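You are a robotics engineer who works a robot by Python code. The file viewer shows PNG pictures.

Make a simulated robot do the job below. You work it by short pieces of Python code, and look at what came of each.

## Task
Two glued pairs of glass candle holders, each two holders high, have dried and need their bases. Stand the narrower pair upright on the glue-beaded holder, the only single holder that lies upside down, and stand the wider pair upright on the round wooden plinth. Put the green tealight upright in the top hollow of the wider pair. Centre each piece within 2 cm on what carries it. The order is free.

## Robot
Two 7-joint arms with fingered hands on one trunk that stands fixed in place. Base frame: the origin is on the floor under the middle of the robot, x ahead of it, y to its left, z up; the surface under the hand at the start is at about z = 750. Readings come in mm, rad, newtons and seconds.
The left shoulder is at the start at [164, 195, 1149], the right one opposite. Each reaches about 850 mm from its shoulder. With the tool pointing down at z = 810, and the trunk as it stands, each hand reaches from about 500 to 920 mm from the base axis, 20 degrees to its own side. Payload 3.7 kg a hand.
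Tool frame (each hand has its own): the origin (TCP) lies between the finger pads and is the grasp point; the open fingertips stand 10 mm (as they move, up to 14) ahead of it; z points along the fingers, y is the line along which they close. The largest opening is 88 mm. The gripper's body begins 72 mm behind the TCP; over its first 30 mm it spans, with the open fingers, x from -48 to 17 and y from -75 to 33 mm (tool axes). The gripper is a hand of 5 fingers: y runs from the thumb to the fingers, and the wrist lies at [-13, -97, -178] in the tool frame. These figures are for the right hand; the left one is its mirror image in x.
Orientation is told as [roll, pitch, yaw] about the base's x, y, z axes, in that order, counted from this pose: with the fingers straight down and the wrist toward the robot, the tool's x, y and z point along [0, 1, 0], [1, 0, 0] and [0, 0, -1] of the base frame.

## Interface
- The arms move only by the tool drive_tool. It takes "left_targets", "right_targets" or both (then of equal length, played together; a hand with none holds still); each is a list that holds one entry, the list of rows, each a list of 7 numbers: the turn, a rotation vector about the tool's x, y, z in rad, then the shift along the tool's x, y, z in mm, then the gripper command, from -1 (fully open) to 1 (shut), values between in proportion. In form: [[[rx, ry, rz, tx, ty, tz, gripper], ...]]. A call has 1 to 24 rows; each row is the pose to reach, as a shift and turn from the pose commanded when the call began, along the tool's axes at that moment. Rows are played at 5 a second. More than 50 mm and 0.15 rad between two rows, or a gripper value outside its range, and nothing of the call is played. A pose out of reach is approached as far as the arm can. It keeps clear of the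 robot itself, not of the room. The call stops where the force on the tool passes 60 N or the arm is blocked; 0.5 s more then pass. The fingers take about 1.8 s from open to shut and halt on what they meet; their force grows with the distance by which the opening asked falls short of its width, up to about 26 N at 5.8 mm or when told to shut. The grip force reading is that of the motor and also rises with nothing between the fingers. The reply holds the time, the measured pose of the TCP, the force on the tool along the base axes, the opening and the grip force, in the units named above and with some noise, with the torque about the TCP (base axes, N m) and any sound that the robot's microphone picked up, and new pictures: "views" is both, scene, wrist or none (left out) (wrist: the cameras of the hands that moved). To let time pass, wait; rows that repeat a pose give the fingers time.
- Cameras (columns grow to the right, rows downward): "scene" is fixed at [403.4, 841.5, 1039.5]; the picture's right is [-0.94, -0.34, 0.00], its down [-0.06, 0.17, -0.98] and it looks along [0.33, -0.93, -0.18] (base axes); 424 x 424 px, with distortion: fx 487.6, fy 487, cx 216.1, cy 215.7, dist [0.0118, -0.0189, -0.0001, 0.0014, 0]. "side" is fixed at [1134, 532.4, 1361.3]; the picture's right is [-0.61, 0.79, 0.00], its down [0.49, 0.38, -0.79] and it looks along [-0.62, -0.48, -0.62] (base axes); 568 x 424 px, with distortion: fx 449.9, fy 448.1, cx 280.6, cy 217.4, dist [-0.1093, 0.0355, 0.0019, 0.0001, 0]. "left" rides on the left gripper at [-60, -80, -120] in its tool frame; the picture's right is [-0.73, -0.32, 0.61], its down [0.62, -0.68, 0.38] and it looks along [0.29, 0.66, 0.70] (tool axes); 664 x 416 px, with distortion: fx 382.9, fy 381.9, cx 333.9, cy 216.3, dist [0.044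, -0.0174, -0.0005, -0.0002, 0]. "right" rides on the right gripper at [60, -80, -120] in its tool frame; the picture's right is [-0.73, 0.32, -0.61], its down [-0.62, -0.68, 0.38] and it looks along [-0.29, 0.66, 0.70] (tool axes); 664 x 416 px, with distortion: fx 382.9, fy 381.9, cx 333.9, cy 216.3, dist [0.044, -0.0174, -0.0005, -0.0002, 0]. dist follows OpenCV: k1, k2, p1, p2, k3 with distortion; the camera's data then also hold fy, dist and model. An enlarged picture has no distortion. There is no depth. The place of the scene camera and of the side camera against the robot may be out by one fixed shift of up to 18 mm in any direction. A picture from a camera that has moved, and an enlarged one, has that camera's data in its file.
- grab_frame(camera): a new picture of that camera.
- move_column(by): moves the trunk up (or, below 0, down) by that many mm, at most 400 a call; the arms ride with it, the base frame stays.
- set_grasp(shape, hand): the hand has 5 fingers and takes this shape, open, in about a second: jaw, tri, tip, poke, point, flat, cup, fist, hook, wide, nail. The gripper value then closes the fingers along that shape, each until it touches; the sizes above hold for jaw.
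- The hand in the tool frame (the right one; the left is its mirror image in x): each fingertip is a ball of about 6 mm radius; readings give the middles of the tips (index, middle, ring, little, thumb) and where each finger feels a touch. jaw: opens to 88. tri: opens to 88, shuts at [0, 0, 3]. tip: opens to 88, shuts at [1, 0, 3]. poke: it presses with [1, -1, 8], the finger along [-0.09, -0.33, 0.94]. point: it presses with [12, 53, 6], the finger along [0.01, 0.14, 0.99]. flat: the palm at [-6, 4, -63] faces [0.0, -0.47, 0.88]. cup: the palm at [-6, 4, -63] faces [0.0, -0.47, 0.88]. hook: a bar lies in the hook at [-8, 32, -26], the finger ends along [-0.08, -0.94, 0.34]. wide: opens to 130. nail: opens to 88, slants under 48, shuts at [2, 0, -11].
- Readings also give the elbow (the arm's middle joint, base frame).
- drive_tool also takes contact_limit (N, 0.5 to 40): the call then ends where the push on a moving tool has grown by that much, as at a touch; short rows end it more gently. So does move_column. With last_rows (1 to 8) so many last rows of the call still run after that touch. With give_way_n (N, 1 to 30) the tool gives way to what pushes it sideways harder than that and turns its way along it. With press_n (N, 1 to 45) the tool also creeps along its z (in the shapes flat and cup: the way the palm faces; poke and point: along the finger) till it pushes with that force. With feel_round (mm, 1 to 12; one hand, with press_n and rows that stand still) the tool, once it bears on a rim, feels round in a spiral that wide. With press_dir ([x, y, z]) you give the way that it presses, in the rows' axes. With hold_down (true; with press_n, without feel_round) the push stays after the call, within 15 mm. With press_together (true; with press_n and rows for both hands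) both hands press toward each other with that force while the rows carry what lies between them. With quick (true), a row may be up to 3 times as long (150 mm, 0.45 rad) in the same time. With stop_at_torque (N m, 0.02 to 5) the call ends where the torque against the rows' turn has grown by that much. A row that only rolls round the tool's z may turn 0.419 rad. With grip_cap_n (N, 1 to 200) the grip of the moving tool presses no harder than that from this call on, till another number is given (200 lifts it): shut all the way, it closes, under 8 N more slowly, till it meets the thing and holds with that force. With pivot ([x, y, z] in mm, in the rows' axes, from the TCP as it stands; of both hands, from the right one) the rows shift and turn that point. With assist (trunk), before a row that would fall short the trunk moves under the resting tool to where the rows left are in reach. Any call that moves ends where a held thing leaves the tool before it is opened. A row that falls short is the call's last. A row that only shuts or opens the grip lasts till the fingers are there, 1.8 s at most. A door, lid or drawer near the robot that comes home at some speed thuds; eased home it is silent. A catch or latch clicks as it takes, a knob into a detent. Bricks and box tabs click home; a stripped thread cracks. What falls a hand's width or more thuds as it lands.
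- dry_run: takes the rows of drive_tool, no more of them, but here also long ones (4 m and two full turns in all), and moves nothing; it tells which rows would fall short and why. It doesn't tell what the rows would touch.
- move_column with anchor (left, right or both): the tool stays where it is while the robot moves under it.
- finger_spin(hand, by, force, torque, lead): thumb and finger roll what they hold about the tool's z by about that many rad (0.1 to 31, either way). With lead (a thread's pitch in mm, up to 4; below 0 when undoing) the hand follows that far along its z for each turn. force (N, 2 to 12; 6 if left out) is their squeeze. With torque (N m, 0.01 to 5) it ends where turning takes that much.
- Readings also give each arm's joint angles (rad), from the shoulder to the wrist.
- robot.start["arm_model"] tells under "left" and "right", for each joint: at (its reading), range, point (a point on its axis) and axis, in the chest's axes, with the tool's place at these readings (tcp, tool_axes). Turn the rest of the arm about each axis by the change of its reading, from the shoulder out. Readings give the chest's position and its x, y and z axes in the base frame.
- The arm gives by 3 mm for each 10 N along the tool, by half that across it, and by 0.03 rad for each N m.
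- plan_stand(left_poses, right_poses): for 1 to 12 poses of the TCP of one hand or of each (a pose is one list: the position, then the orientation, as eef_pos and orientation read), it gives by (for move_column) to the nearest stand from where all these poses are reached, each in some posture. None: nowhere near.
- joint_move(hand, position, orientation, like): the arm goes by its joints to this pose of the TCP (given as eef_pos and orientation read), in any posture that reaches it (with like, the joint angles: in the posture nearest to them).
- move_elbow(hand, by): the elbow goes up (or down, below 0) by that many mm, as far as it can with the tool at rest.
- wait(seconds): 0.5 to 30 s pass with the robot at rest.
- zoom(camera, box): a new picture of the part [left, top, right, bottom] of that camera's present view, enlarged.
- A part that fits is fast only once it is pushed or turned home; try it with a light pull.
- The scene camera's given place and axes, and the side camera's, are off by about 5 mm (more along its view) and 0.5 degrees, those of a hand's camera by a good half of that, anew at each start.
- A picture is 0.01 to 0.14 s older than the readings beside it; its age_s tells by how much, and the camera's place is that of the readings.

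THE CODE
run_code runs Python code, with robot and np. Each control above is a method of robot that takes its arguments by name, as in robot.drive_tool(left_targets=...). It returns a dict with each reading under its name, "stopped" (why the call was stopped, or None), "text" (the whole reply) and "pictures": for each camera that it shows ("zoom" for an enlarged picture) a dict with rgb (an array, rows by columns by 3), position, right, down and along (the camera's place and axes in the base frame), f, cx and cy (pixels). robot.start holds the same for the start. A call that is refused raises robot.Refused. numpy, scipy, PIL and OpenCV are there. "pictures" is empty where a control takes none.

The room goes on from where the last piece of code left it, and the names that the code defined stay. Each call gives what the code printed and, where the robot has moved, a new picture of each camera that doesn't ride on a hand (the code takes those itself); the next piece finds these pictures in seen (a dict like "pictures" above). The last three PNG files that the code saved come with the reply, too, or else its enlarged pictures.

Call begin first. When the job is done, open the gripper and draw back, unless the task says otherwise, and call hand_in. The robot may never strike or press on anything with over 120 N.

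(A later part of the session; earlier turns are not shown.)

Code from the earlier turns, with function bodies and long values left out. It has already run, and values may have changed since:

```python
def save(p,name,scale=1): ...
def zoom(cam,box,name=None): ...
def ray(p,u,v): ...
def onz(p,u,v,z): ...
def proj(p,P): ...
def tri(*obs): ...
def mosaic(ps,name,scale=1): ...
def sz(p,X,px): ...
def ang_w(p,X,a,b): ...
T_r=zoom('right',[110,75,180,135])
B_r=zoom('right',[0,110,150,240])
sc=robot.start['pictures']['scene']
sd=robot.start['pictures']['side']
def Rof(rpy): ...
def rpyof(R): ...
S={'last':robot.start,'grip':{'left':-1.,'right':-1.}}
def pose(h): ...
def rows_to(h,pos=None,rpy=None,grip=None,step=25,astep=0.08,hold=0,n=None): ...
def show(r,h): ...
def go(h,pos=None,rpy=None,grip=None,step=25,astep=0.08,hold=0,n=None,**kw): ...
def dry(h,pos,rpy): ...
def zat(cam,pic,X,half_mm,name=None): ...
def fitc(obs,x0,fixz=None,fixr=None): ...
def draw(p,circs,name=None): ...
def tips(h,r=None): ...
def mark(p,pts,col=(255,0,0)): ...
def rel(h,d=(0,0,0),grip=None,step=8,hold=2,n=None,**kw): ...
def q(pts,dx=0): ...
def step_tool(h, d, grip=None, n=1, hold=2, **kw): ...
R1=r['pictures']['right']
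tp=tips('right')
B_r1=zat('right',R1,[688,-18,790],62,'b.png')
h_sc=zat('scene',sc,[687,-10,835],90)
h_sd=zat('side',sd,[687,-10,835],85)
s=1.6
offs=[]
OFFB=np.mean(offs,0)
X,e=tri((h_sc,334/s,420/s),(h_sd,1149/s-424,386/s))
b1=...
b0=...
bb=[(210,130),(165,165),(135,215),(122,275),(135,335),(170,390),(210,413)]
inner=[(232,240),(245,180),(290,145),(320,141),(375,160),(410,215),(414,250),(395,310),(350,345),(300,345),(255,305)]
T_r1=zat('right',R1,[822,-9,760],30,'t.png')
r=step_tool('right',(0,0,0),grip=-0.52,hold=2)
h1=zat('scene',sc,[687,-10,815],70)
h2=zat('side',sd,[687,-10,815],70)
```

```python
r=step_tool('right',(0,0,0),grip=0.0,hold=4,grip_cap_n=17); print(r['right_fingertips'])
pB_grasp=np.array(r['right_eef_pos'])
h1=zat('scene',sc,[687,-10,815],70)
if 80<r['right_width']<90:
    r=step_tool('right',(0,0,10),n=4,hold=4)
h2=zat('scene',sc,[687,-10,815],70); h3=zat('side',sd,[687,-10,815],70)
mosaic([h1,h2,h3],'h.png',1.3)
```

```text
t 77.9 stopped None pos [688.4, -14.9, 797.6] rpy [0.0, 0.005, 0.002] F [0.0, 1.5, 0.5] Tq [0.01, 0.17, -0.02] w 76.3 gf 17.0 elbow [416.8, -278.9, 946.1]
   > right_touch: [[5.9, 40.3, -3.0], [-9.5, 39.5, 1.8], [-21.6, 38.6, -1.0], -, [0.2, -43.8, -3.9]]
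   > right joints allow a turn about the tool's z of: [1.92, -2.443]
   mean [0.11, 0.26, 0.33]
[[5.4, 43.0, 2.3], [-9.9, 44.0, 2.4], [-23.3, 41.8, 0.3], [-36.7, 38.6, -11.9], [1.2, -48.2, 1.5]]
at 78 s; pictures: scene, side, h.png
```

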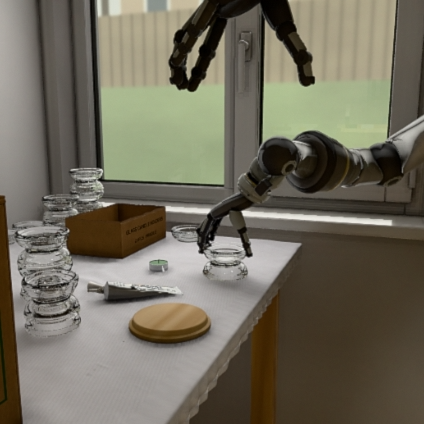

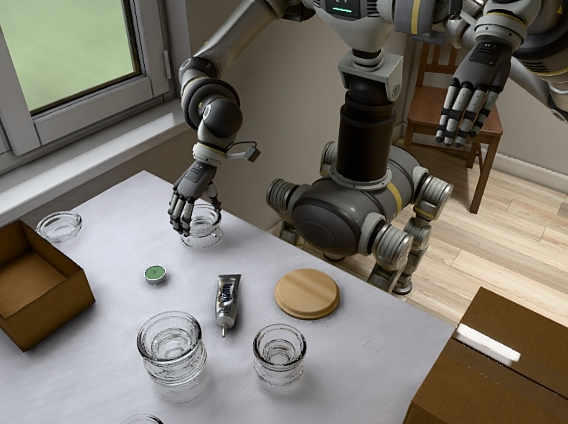

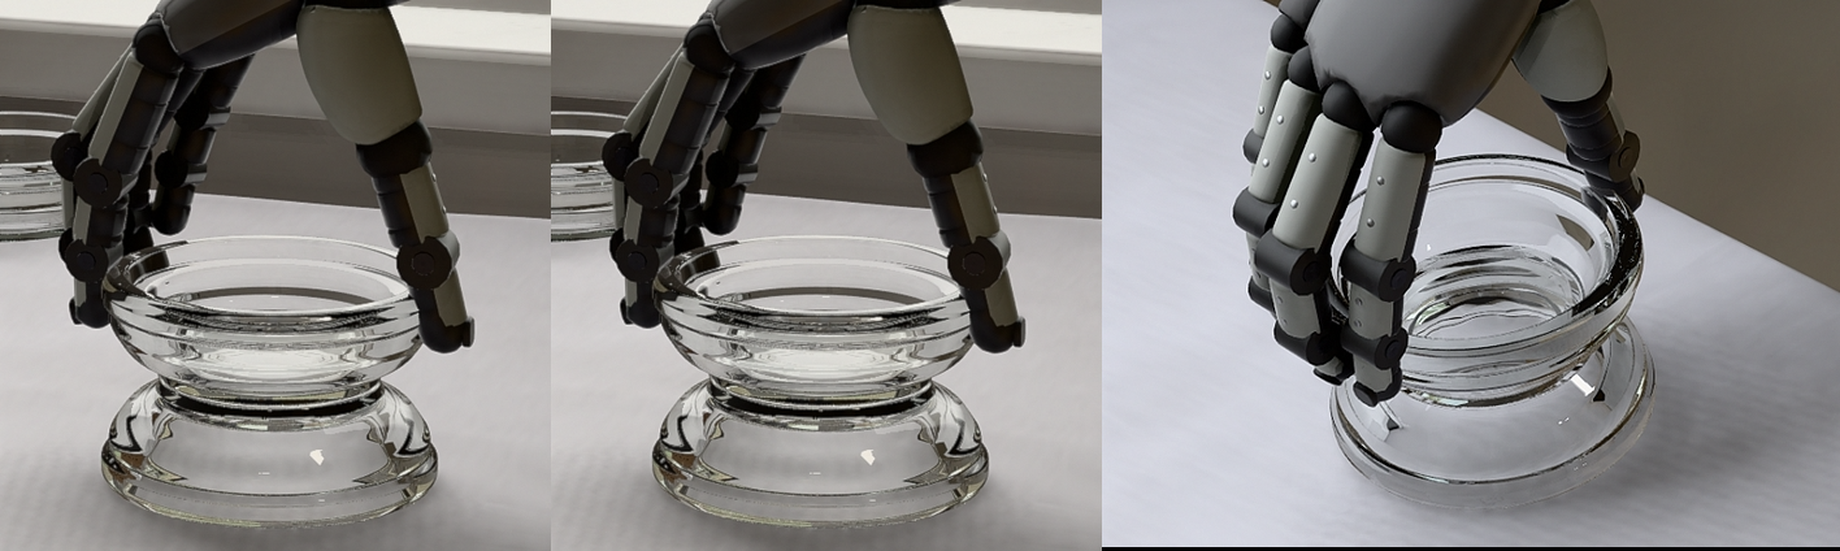

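```python
r=step_tool('right',(0,0,7),n=5,hold=5); print(r['right_fingertips'])
h2=zat('scene',sc,[687,-10,815],70); h3=zat('side',sd,[687,-10,815],70)
mosaic([h1,h2,h3],'h.png',1.3)
```

```text
t 80.0 stopped None pos [689.4, -13.2, 803.7] rpy [0.003, -0.004, 0.0] F [-0.3, -0.3, -3.1] Tq [0.04, 0.0, 0.03] w 81.6 gf 17.4 elbow [420.4, -283.7, 954.3]
   > right_touch: [[4.6, 39.7, -1.7], [-8.2, 40.3, 2.6], [-22.0, 37.6, 0.2], -, [-0.6, -43.3, -3.5]]
   > right joints allow a turn about the tool's z of: [1.222, -2.443]
   mean [0.18, 0.22, -3.33]
[[5.4, 43.0, 2.3], [-9.3, 43.7, 3.1], [-23.3, 41.8, 0.3], [-36.7, 38.6, -11.9], [-0.9, -48.3, 2.1]]
at 80 s; pictures: scene, side, h.png
```

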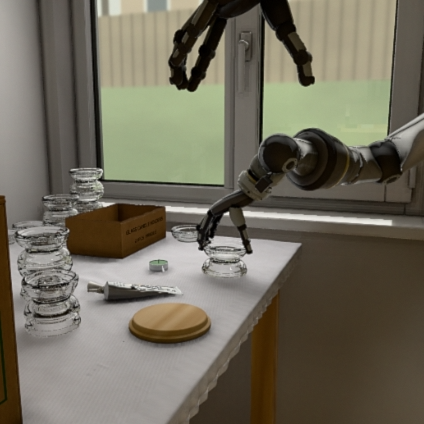

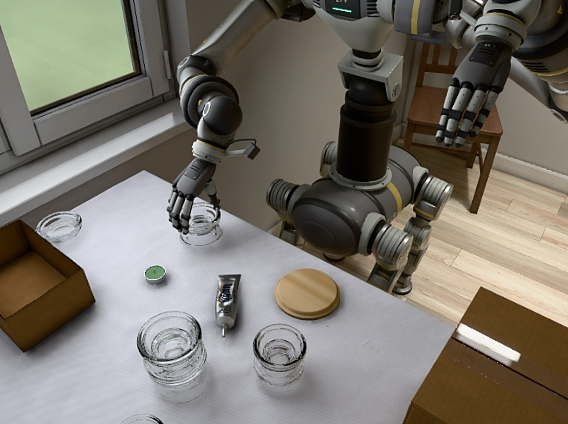

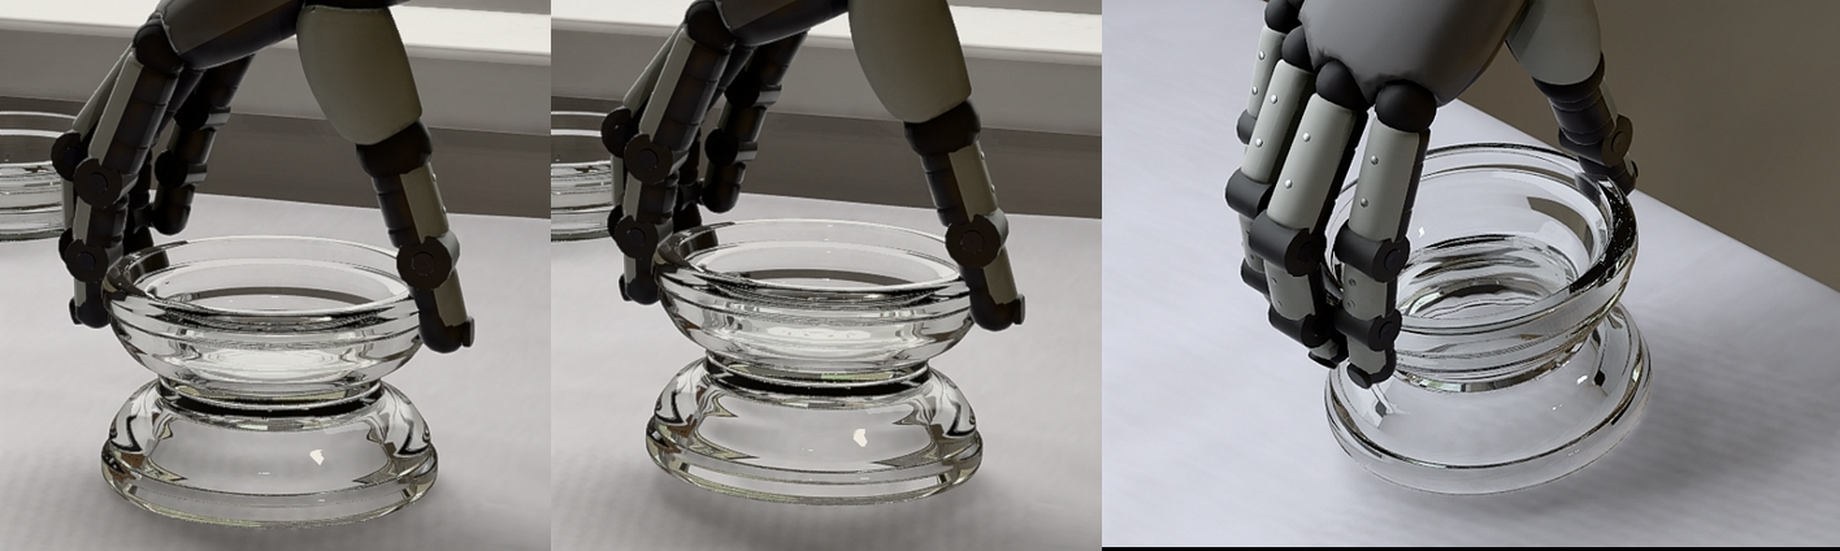

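```python
r=step_tool('right',(0,0,38),n=7,hold=3)
if r['stopped'] is None and r['right_mean force'][2]<-2.3:
    r=go('right',[686,241.5,842],[0,0,0],step=13,hold=3); print(r.get('right_mean force'))
H_sc=zat('scene',sc,[684,247,808],75); H_sd=zat('side',sd,[684,247,800],70)
mosaic([H_sc,H_sd],'h.png',1.6)
```

```text
t 82.1 stopped None pos [689.3, -14.5, 843.0] rpy [0.003, -0.004, 0.0] F [-0.2, 0.4, -2.8] Tq [-0.01, 0.07, -0.01] w 81.6 gf 17.5 elbow [427.6, -283.2, 965.2]
   > right_touch: [[5.0, 40.3, -2.3], [-7.6, 39.6, 2.4], [-22.4, 38.1, -0.9], -, [0.2, -42.9, -2.7]]
   > right joints allow a turn about the tool's z of: [2.094, -2.443]
   mean [-0.1, -0.39, -3.12]
t 86.8 stopped None pos [686.2, 242.4, 841.3] rpy [0.003, -0.004, 0.0] F [0.3, 0.2, -4.0] Tq [0.03, -0.01, 0.02] w 81.7 gf 16.5 elbow [443.2, -38.0, 1049.2]
   > right_touch: [[4.7, 40.1, -2.0], [-8.4, 39.7, 1.4], [-21.5, 38.4, -0.2], -, [-0.3, -43.7, -2.1]]
   > right joints allow a turn about the tool's z of: [0.0, -1.396]
[-0.05, -0.14, -3.14]
at 87 s; pictures: scene, side, h.png
```

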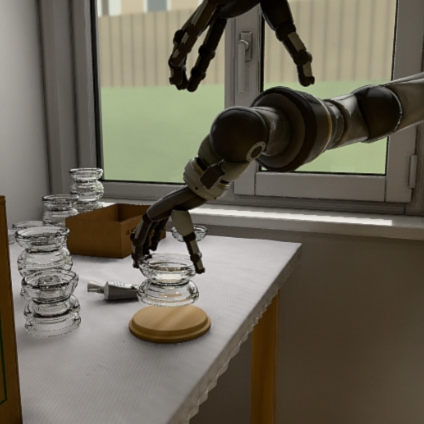

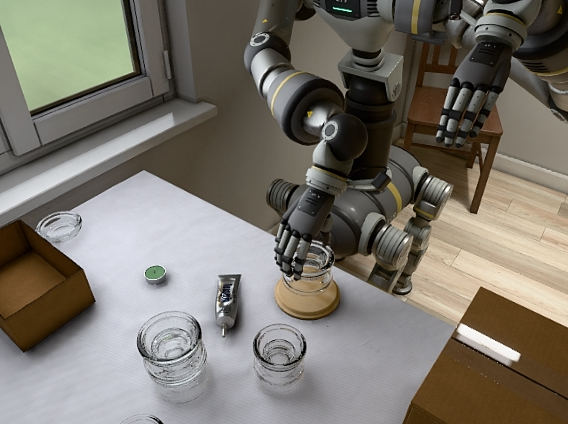

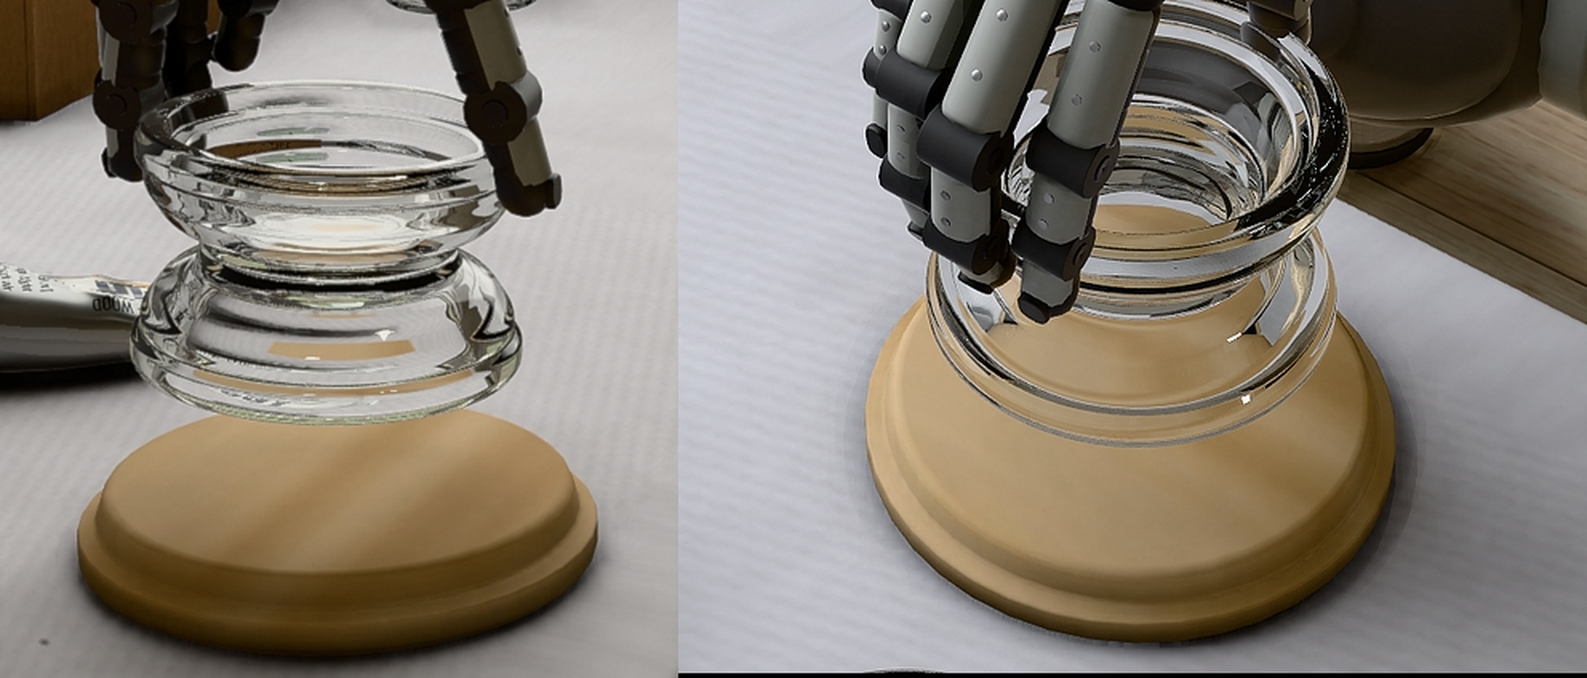

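```python
s=1.6
Xb,e=tri((H_sc,327/s,352/s),(H_sd,1131/s-424,297/s)); Xp,e2=tri((H_sc,337/s,487/s),(H_sd,1131/s-424,425/s)); print(Xb,e,Xp,e2)
d=np.clip(Xp-Xb,-4,4); print(d)
r=step_tool('right',(d[0],d[1],-17),n=5,hold=3)
r=step_tool('right',(0,0,-16),n=16,hold=0,contact_limit=3)
r2=robot.wait(seconds=0.8); S['last']=r2; show(r2,'right'); print(r2.get('right_mean force'))
H_sc=zat('scene',sc,[684,247,800],75); H_sd=zat('side',sd,[684,247,795],70)
mosaic([H_sc,H_sd],'h.png',1.6)
```

```text
[685.22138035 246.42499911 808.41452197] [3.5284759249167403, 3.528475924916863] [685.30332801 247.58437308 774.5199337 ] [0.2379549583685622, 0.23795495836851147]
[ 0.08194766  1.15937397 -4.        ]
t 88.5 stopped None pos [686.8, 243.6, 823.9] rpy [-0.002, 0.004, -0.002] F [-0.2, 0.9, -3.2] Tq [-0.03, -0.02, 0.01] w 81.7 gf 17.1 elbow [438.2, -34.3, 1055.7]
   > right_touch: [[5.2, 39.9, -2.1], [-7.9, 39.4, 1.2], [-22.4, 38.3, -0.2], -, [-0.8, -43.8, -1.7]]
   > right joints allow a turn about the tool's z of: [0.0, -1.396]
   mean [0.09, -0.09, -3.12]
t 91.2 stopped stopped in row 11 (right hand): the force on the tool changed by as much as was asked; the commanded pose now lies on the row's line, as far along as the tool got pos [685.6, 240.8, 817.6] rpy [-0.001, 0.004, -0.008] F [-0.2, -0.2, -0.9] Tq [-0.02, 0.07, 0.03] w 79.3 gf 17.1 elbow [437.4, -36.9, 1047.6]
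   > right_touch: [[5.0, 39.4, -0.6], [-7.2, 38.9, 2.9], [-22.3, 37.6, 0.0], -, [-0.2, -43.3, -0.4]]
   > right joints allow a turn about the tool's z of: [0.0, -1.396]
   > stopped in row 11 (right hand): the force on the tool changed by as much as was asked; the commanded pose now lies on the row's line, as far along as the tool got
   mean None
t 92.0 stopped None pos [685.7, 240.7, 817.6] rpy [-0.001, 0.004, -0.008] F [0.6, -0.1, -2.2] Tq [0.0, 0.05, -0.01] w 79.3 gf 17.2 elbow [437.4, -36.9, 1047.6]
   > right_touch: [[5.5, 38.6, 0.0], [-8.2, 38.3, 3.7], [-22.1, 36.0, -0.3], -, [0.4, -44.0, -0.9]]
[0.23, 0.19, -1.12]
at 92 s; pictures: scene, side, h.png
```

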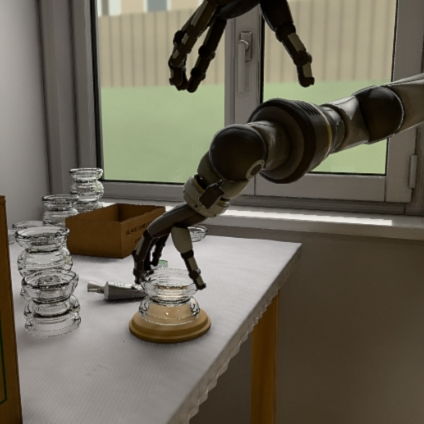

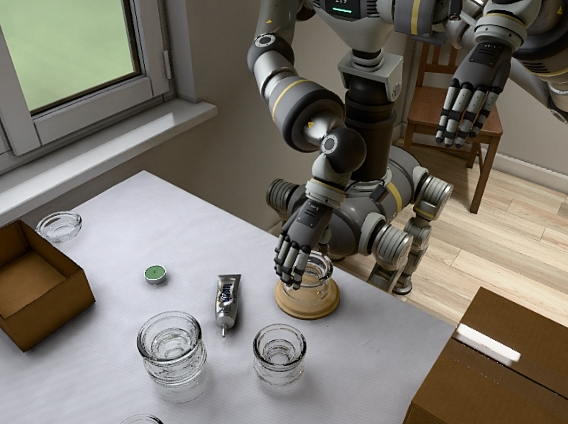

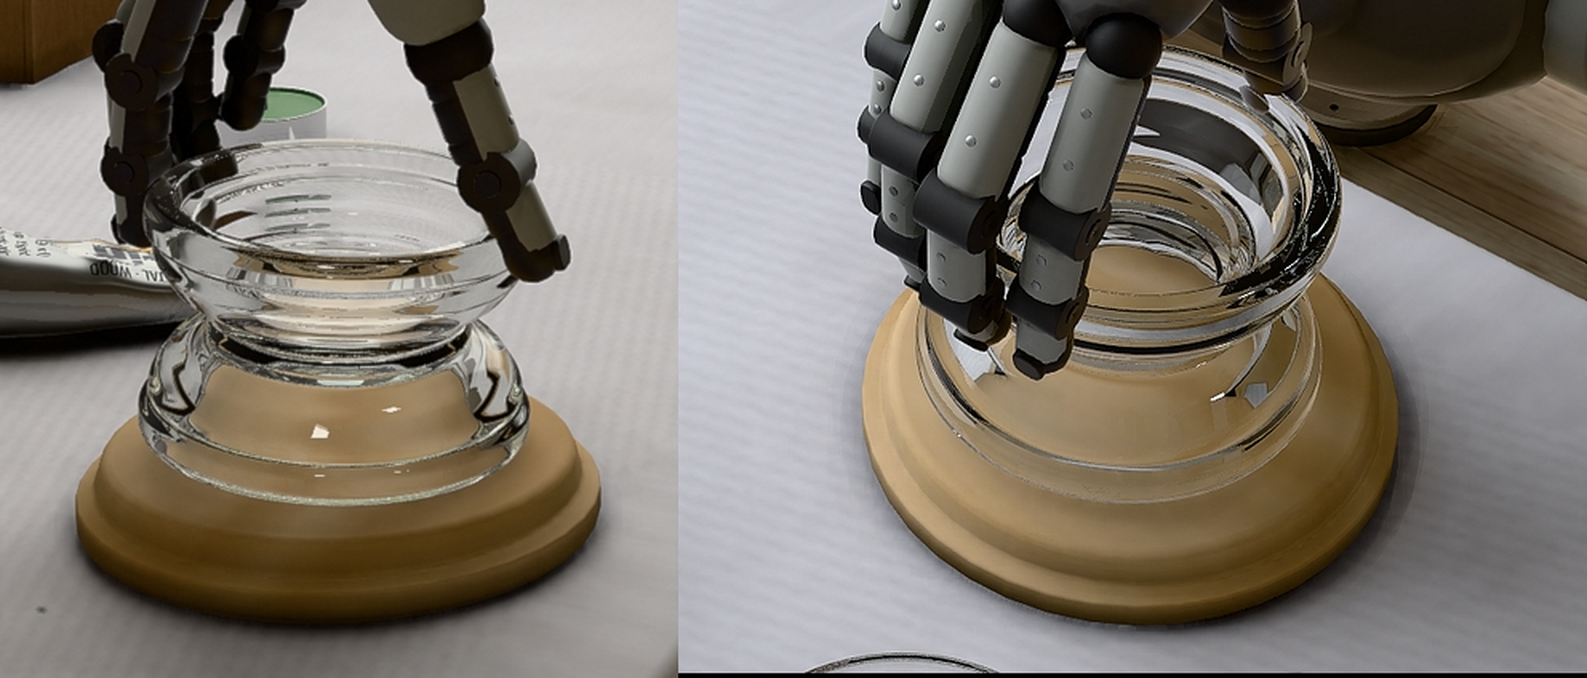

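```python
for i in range(6):
    r=step_tool('right',(0,0,-0.7),hold=3)
    if r['right_mean force'][2]>0.5: break
H_sc=zat('scene',sc,[684,247,800],75); H_sd=zat('side',sd,[684,247,795],70)
mosaic([H_sc,H_sd],'h.png',1.6)
```

```text
t 93.0 stopped None pos [686.0, 242.6, 818.1] rpy [-0.001, 0.004, -0.008] F [0.3, 0.0, -0.1] Tq [0.01, 0.09, 0.02] w 79.3 gf 16.8 elbow [440.2, -35.7, 1045.5]
   > right_touch: [[4.8, 39.1, -1.3], [-8.2, 38.7, 3.3], [-22.1, 37.1, 1.0], -, [0.1, -44.6, -1.5]]
   > right joints allow a turn about the tool's z of: [0.0, -1.396]
   mean [1.07, 0.16, -0.21]
t 93.9 stopped None pos [686.0, 242.5, 817.7] rpy [-0.001, 0.006, -0.009] F [1.6, 0.6, 2.2] Tq [-0.05, 0.13, 0.02] w 79.3 gf 17.3 elbow [438.9, -34.5, 1046.0]
   > right_touch: [[4.8, 38.9, -1.4], [-8.5, 38.8, 2.9], [-22.9, 37.6, -0.4], -, [-0.2, -44.4, -0.8]]
   > right joints allow a turn about the tool's z of: [0.0, -1.396]
   mean [0.98, 0.22, 1.9]
at 94 s; pictures: scene, side, h.png
```

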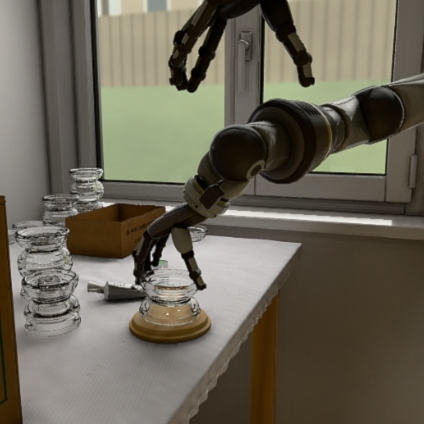

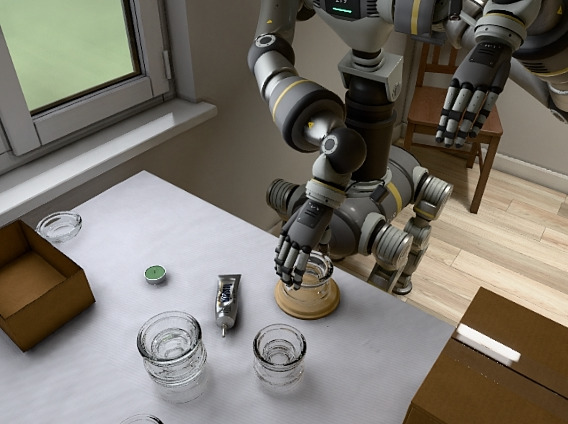

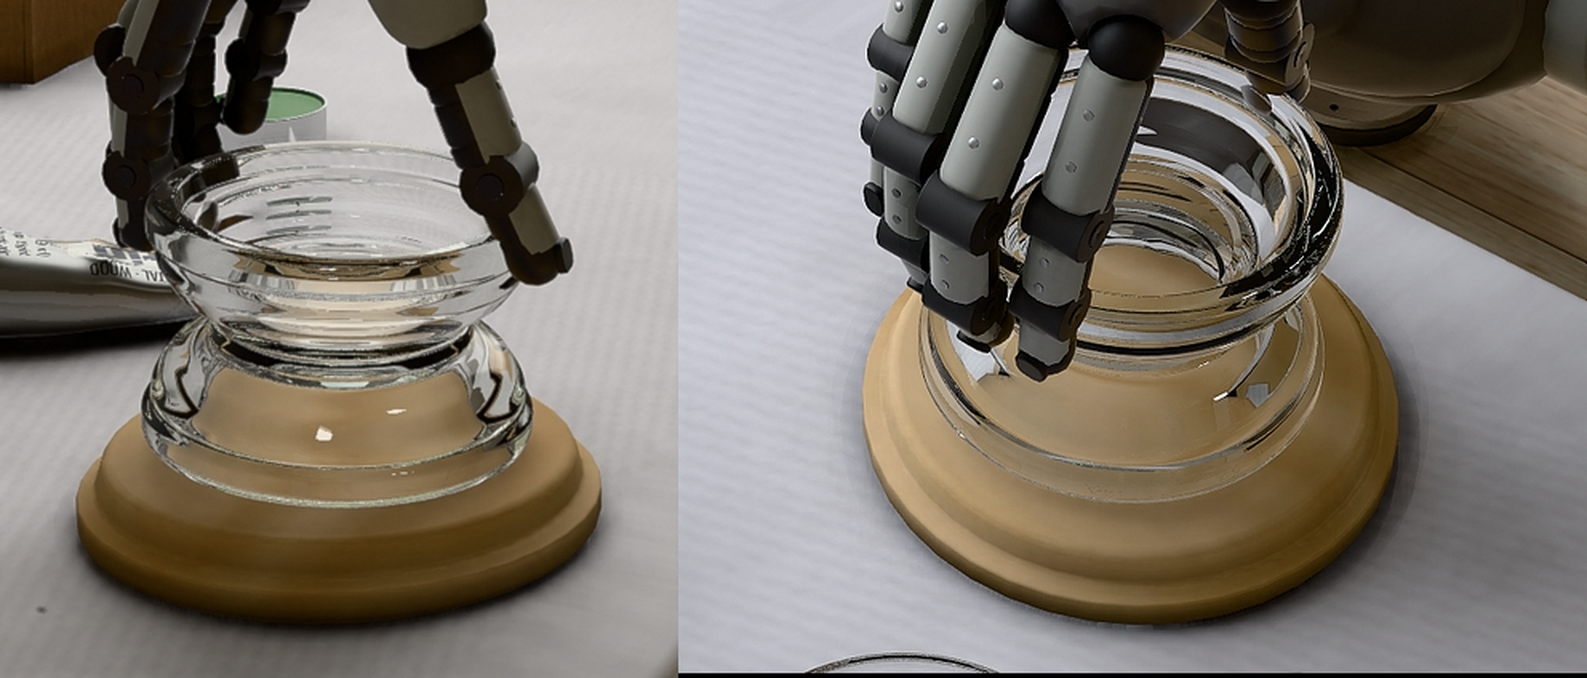

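```python
r=step_tool('right',(0,0,0),grip=0.0,hold=3,grip_cap_n=5)
r=step_tool('right',(0,0,0),grip=-0.5,hold=2)
r=step_tool('right',(0,0,0),grip=-0.75,hold=2)
h1=zat('scene',sc,[684,247,800],75)
if 'right_touch' not in r:
    r=step_tool('right',(0,0,30),n=6,hold=0)
    r=step_tool('right',(0,0,35),n=3,hold=2,views='wrist')
    R2=r['pictures']['right']; B_r2=zat('right',R2,[685,240,805],62,'b.png')
H_sc=zat('scene',sc,[684,247,800],75); H_sd=zat('side',sd,[684,247,795],70)
mosaic([h1,H_sc,H_sd],'h.png',1.3)
```

```text
t 95.0 stopped None pos [686.6, 241.3, 816.4] rpy [0.001, 0.003, -0.001] F [0.3, 1.0, 0.1] Tq [0.03, 0.1, -0.02] w 79.8 gf 5.4 elbow [439.8, -36.5, 1046.9]
   > right_touch: [[4.1, 39.1, -2.3], [-7.9, 38.6, 3.1], [-21.6, 37.4, -0.2], -, [0.3, -44.1, -0.7]]
   > right joints allow a turn about the tool's z of: [0.0, -1.396]
   mean [1.14, 0.7, 1.54]
t 97.3 stopped None pos [686.7, 241.2, 816.8] rpy [0.001, 0.001, -0.001] F [-0.4, -0.3, -1.1] Tq [0.01, 0.01, -0.01] w 96.5 gf 0.2 elbow [439.7, -36.8, 1047.7]
   > right joints allow a turn about the tool's z of: [0.0, -1.396]
   mean [0.21, -0.22, -0.48]
t 98.5 stopped None pos [686.7, 241.2, 816.8] rpy [0.001, 0.001, -0.001] F [1.1, -0.4, -0.4] Tq [0.0, -0.01, 0.03] w 113.0 gf 0.0 elbow [439.7, -36.8, 1047.7]
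   > right joints allow a turn about the tool's z of: [0.0, -1.396]
   mean [0.01, -0.12, 0.14]
t 100.1 stopped None pos [685.8, 241.6, 845.6] rpy [0.001, 0.001, -0.001] F [1.2, 0.6, 0.2] Tq [0.03, 0.01, -0.01] w 113.0 gf 0.0 elbow [447.6, -44.5, 1056.9]
   > right joints allow a turn about the tool's z of: [0.0, -1.396]
   mean None
t 101.1 stopped None pos [685.3, 242.6, 881.2] rpy [0.001, 0.001, 0.001] F [0.6, 0.2, 0.3] Tq [-0.01, 0.03, 0.01] w 113.0 gf 0.1 elbow [451.3, -48.4, 1072.2]
   > right joints allow a turn about the tool's z of: [0.0, -1.571]
   mean [-0.16, -0.51, 0.03]
at 101 s; pictures: scene, side, b.png, h.png
```

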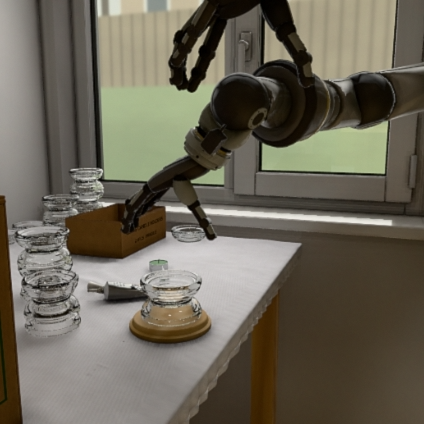

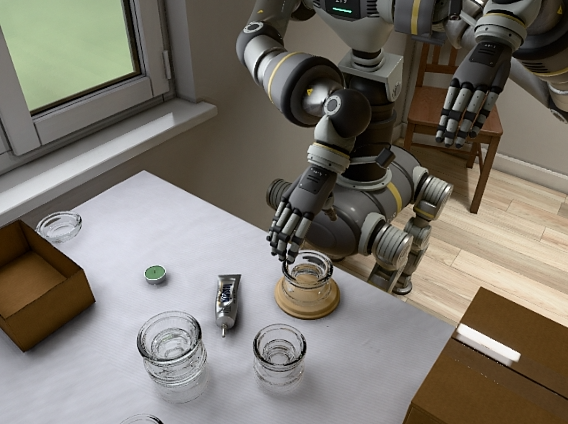

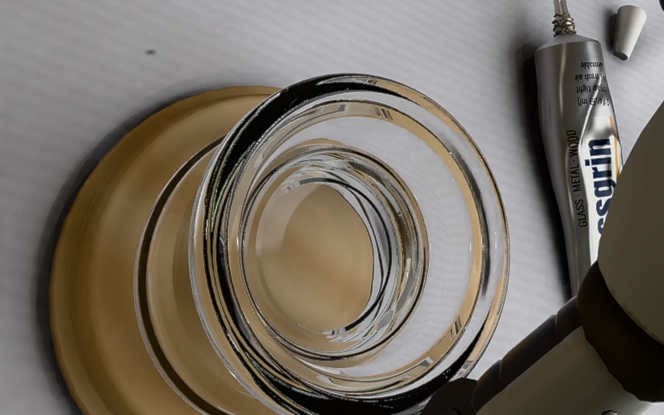

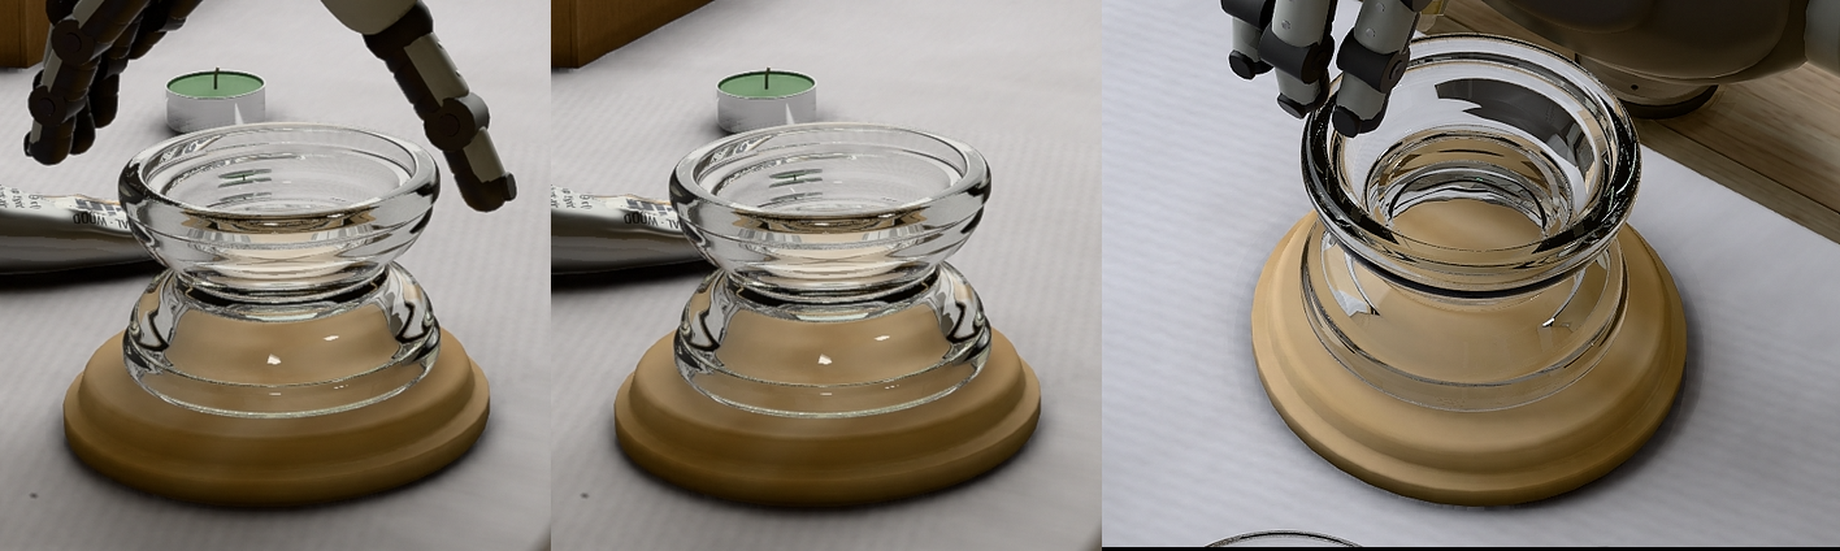

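```python
s=1.3
Xt,e=tri((H_sc,(831-551)/s,180/s),(H_sd,(1471-1102)/s,152/s)); print('B top',Xt,e)
Xb,e=tri((H_sc,(832-551)/s,352/s),(H_sd,(1465-1102)/s,284/s)); print('B bot',Xb,e)
b2=[(205,215),(220,150),(270,98),(345,73),(410,88),(470,135),(502,200),(509,255),(497,320),(465,375),(380,414),(290,405),(235,350),(208,285)]
print(fitc([(B_r2,b2)],[688,240,820,43],fixr=43))
inner=[(243,245),(255,190),(295,152),(330,145),(385,165),(420,215),(428,260),(410,320),(365,356),(320,358),(270,320)]
for z in (798,802,806): print('floor',fitc([(B_r2,inner)],[688,240,z,25],fixz=z))
mid=[(340,99),(400,112),(455,165),(483,240),(475,300),(440,365),(380,393)]
for z in (812,816,820): print('mid',fitc([(B_r2,mid)],[688,240,z,35],fixz=z))
r=go('right',[740,90,900],[0,0,0],step=20)
r=go('right',[815,-5,850],[0,0,0],step=20,hold=1)
ims=[]
for shp in ('tri','nail','tip'):
    r=robot.set_grasp(shape=shp,hand='right'); S['last']=r; S['grip']['right']=-1
    print(shp,r['right_width'],r['right_fingertips'])
    r=step_tool('right',(0,0,0),grip=0.14,hold=2); print(r['right_fingertips'])
    ims.append(zat('scene',sc,[813,3,885],70))
mosaic(ims,'h.png',1.4)
```

```text
B top [681.93863457 243.49718362 829.81278568] [3.5567312506589928, 3.5567312506590816]
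B bot [681.94992144 243.99582406 781.26457485] [3.901506933122548, 3.901506933122693]
(array([688.1, 234.2, 816.1,  43. ]), 0.53)
floor (array([687.5, 234. , 798. ,  27.7]), 0.72)
floor (array([685.8, 235.3, 802. ,  27.1]), 0.71)
floor (array([684.2, 236.7, 806. ,  26.6]), 0.69)
mid (array([687. , 234.2, 812. ,  37.2]), 0.5)
mid (array([685.3, 235.7, 816. ,  36.4]), 0.49)
mid (array([683.5, 237.1, 820. ,  35.6]), 0.48)
t 103.4 stopped None pos [739.4, 90.0, 899.2] rpy [0.001, 0.001, 0.001] F [0.6, 0.0, 0.2] Tq [0.03, 0.0, 0.01] w 113.0 gf 0.1 elbow [493.0, -192.1, 1085.5]
   > right joints allow a turn about the tool's z of: [1.047, -1.745]
t 105.2 stopped None pos [813.4, -5.7, 849.8] rpy [0.001, 0.003, 0.001] F [0.7, 0.2, -0.4] Tq [-0.02, -0.01, -0.01] w 113.0 gf 0.0 elbow [486.6, -220.1, 1065.6]
   > right joints allow a turn about the tool's z of: [0.698, -1.047]
tri 81.0 [[6.6, 49.3, 1.7], [-7.3, 49.6, 3.1], [-21.8, -5.8, -41.8], [-31.0, -8.4, -47.4], [0.9, -49.6, 1.1]]
t 107.9 stopped None pos [813.1, -5.6, 850.0] rpy [0.001, 0.001, -0.001] F [0.7, -0.1, -0.4] Tq [0.0, -0.01, 0.02] w 38.0 gf 0.1 elbow [486.6, -220.1, 1065.6]
   > right joints allow a turn about the tool's z of: [0.698, -1.047]
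   mean [0.06, 0.03, 0.13]
[[7.4, 25.0, 3.6], [-6.8, 24.6, 2.9], [-20.6, -5.7, -45.6], [-30.2, -6.4, -52.4], [0.4, -25.4, 2.8]]
nail 76.5 [[1.7, 48.6, 1.9], [-6.9, -1.8, -36.4], [-20.6, -5.7, -45.6], [-30.2, -6.4, -52.4], [0.1, -47.7, 1.4]]
t 110.9 stopped None pos [813.1, -5.6, 850.0] rpy [0.001, 0.001, -0.001] F [-0.6, 1.4, 0.3] Tq [-0.01, 0.0, -0.04] w 38.3 gf 0.0 elbow [486.6, -220.1, 1065.6]
   > right joints allow a turn about the tool's z of: [0.698, -1.047]
   mean [-0.01, -0.11, 0.07]
[[0.4, 24.8, -10.2], [-7.8, -2.6, -39.2], [-20.6, -5.7, -45.6], [-30.0, -6.6, -50.9], [-0.6, -25.3, -11.7]]
tip 78.4 [[0.4, 49.1, 3.3], [-7.8, -2.6, -39.2], [-20.6, -5.7, -45.6], [-30.0, -6.6, -50.9], [1.4, -50.1, 1.3]]
t 113.7 stopped None pos [813.1, -5.6, 850.0] rpy [0.001, 0.001, -0.001] F [-0.7, -0.4, 0.3] Tq [0.0, 0.02, 0.04] w 38.0 gf 0.1 elbow [486.6, -220.1, 1065.6]
   > right joints allow a turn about the tool's z of: [0.698, -1.047]
   mean [0.18, 0.08, 0.03]
[[0.3, 25.0, 2.8], [-7.1, -3.0, -40.1], [-20.6, -5.7, -45.6], [-31.1, -6.9, -52.2], [0.0, -25.1, 3.5]]
at 114 s; pictures: scene, side, h.png
```

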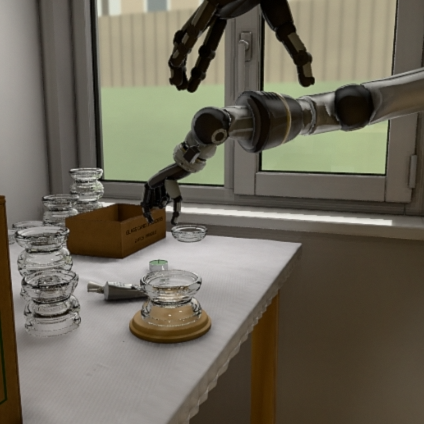

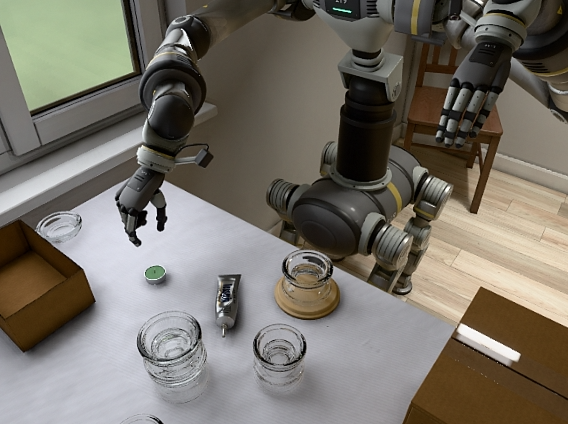

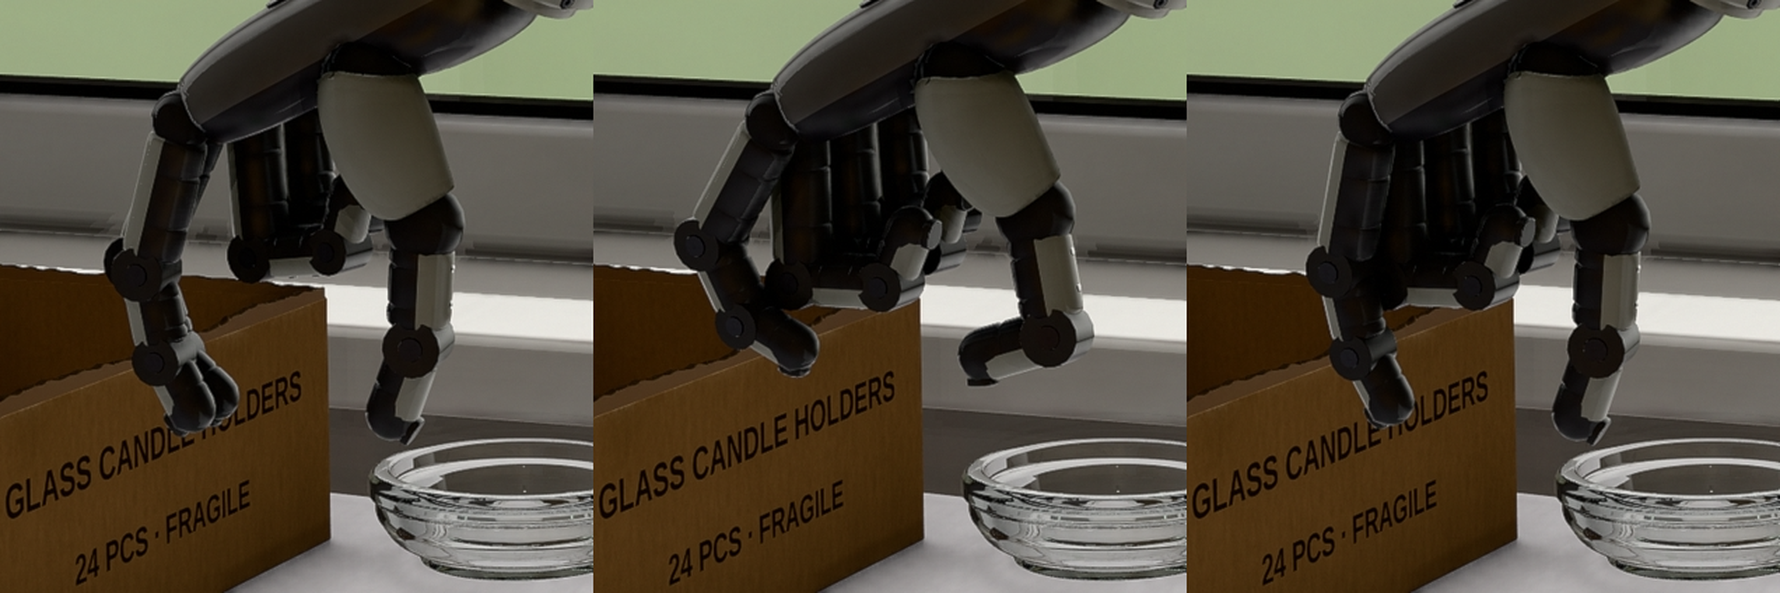

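```python
r=go('right',[822,-6,800],[0,0,0],grip=-0.3,step=10,hold=3,views='wrist')
R3=r['pictures']['right']; tp=tips('right'); print(tp)
T_r3=zat('right',R3,[822,-6,760],32,'t.png')
h_sc=zat('scene',sc,[820,4,792],50); h_sd=zat('side',sd,[820,4,792],48)
mosaic([mark(h_sc,tp[[0,4]]+OFFB),mark(h_sd,tp[[0,4]]+OFFB)],'h.png',1.6)
print('wick',tri((T_r,331,210),(T_r1,331,175)))
for z in (762,764,766): print(onz(T_r1,331,175,z))
```

```text
t 115.5 stopped None pos [823.8, -6.5, 800.7] rpy [0.001, 0.001, 0.001] F [0.2, 0.0, 0.1] Tq [-0.04, 0.01, 0.0] w 56.7 gf 0.1 elbow [480.1, -197.8, 1043.9]
   > right joints allow a turn about the tool's z of: [0.524, -0.698]
[[857.3972635   -6.56360272 797.86630281]
 [820.94613455 -13.74175388 839.5956611 ]
 [818.16623063 -27.15123379 846.28505441]
 [816.98332792 -37.65901669 852.87574782]
 [788.8979316   -7.13220208 798.03430269]]
wick (array([829.45619825,  -6.95043733, 756.88980433]), [0.609592330013819, 0.609592330013626])
[825.20174349  -5.64167875 762.        ]
[823.21453048  -5.16027337 764.        ]
[821.22731746  -4.67886798 766.        ]
at 116 s; pictures: scene, side, t.png, h.png
```

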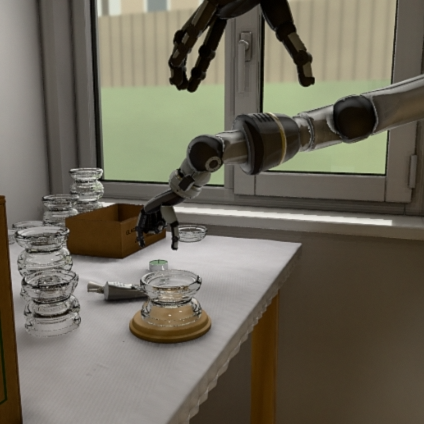

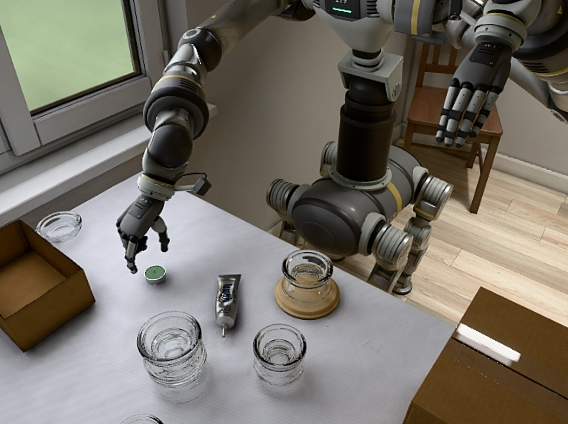

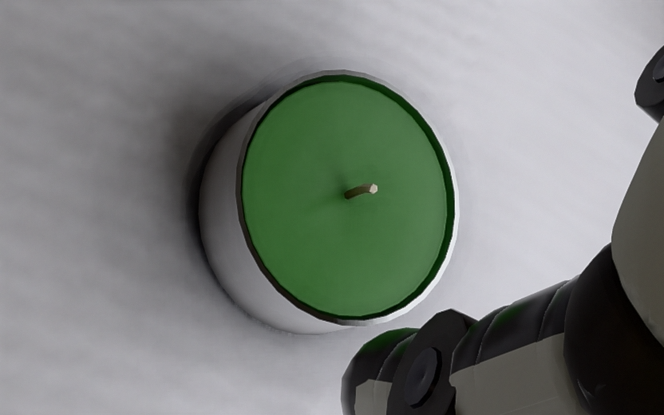

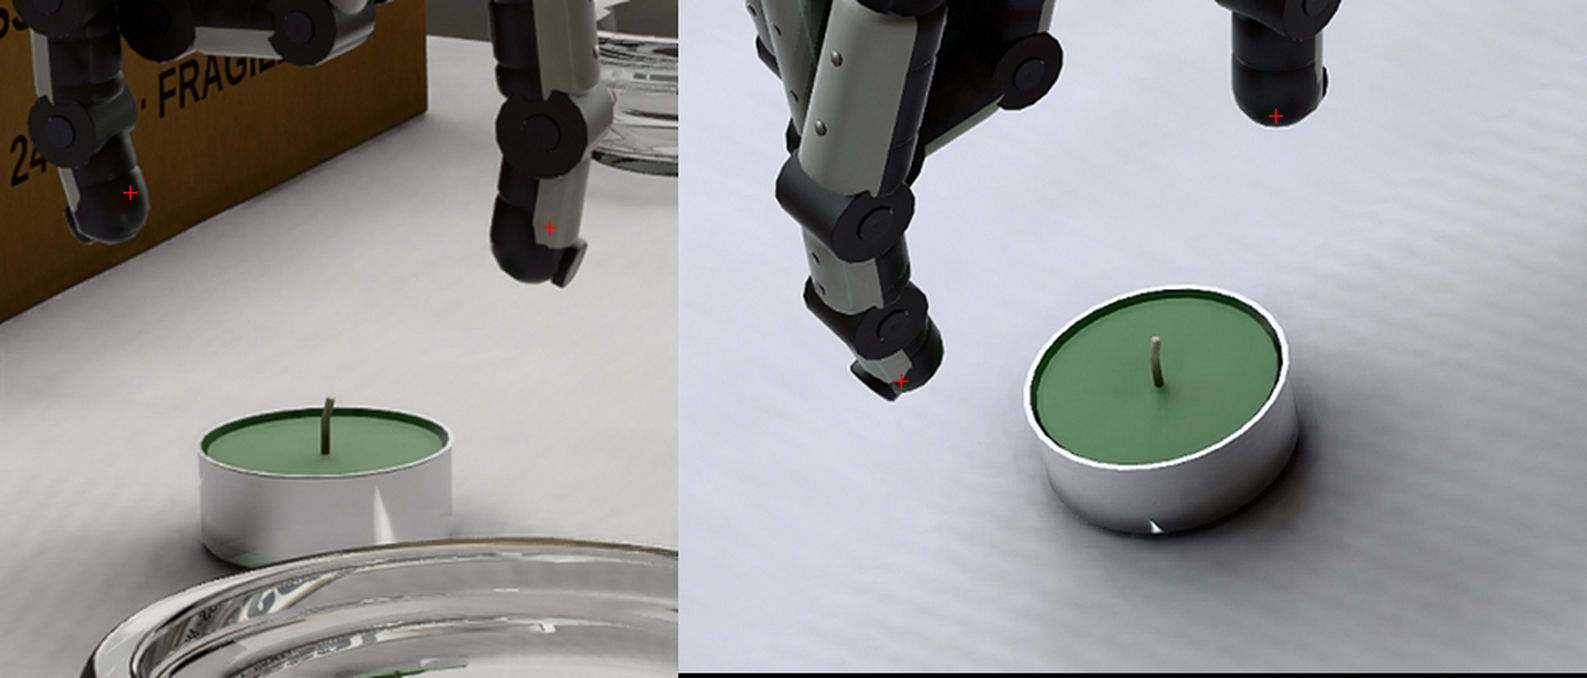

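```python
s=1.6
Xi,e=tri((h_sc,110/s,205/s),(h_sd,903/s-424,352/s)); Xth,e2=tri((h_sc,531/s,243/s),(h_sd,1277/s-424,87/s)); print(Xi-tp[0],Xth-tp[4],e,e2)
Xt,e=tri((h_sc,326/s,441/s),(h_sd,1157/s-424,377/s)); print('T top',Xt,e)
mid=(Xi+Xth)/2; d=Xt-mid; print('d',d)
t3=[(236,195),(248,135),(285,88),(335,70),(390,85),(435,130),(458,195),(450,255),(415,305),(365,325),(310,312),(260,265)]
print(fitc([(T_r3,t3)],[822,-5,765,19],fixr=19),fitc([(T_r3,t3)],[822,-5,765,19],fixz=765), tri((T_r1,331,175),(T_r3,348,195)))
```

```text
[-1.28006824  9.33476135 14.72913442] [-1.24137492  9.01138444 14.39945786] [3.735071172649946, 3.7350711726499926] [3.8109908343272596, 3.8109908343270984]
T top [820.00662325   5.0317634  780.11767509] [3.7075559344567104, 3.7075559344564977]
d [ -1.88025273   2.7065929  -32.3969238 ]
(array([823.6,  -5.8, 765.4,  19. ]), 0.12) (array([823.7,  -5.9, 765. ,  19. ]), 0.12) (array([823.09590599,  -5.27471094, 764.24042939]), [0.17743974730169548, 0.17743974730181172])
at 116 s; pictures: none, as the robot has not moved
```

```python
r=step_tool('right',(-0.8,1.5,-18),n=4,hold=2)
p,_=pose('right')
r=step_tool('right',(0,0,764.5-p[2]),n=6,hold=3,views='wrist'); print(tips('right')[[0,4]])
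R4=r['pictures']['right']
h_sc=zat('scene',sc,[820,4,785],45); h_sd=zat('side',sd,[820,4,780],45)
mosaic([h_sc,h_sd],'h.png',1.6); T_r4=zat('right',R4,[822,-6,760],40,'t.png')
```

```text
t 116.9 stopped None pos [822.9, -5.7, 782.2] rpy [0.001, 0.001, 0.001] F [1.0, 0.3, -0.5] Tq [0.0, 0.03, 0.01] w 56.7 gf 0.1 elbow [477.3, -186.3, 1034.9]
   > right joints allow a turn about the tool's z of: [0.524, -0.698]
   mean [0.1, 0.69, -0.36]
t 118.7 stopped None pos [822.3, -5.3, 764.4] rpy [0.0, 0.001, -0.001] F [0.5, 0.9, 0.6] Tq [-0.03, 0.02, 0.0] w 56.7 gf 0.1 elbow [475.0, -176.4, 1025.2]
   > right joints allow a turn about the tool's z of: [0.349, -0.524]
   mean [0.03, 0.23, 0.57]
[[855.8970664   -5.43359713 761.56640141]
 [787.3967349   -5.86509702 761.73490134]]
at 119 s; pictures: scene, side, h.png, t.png
```

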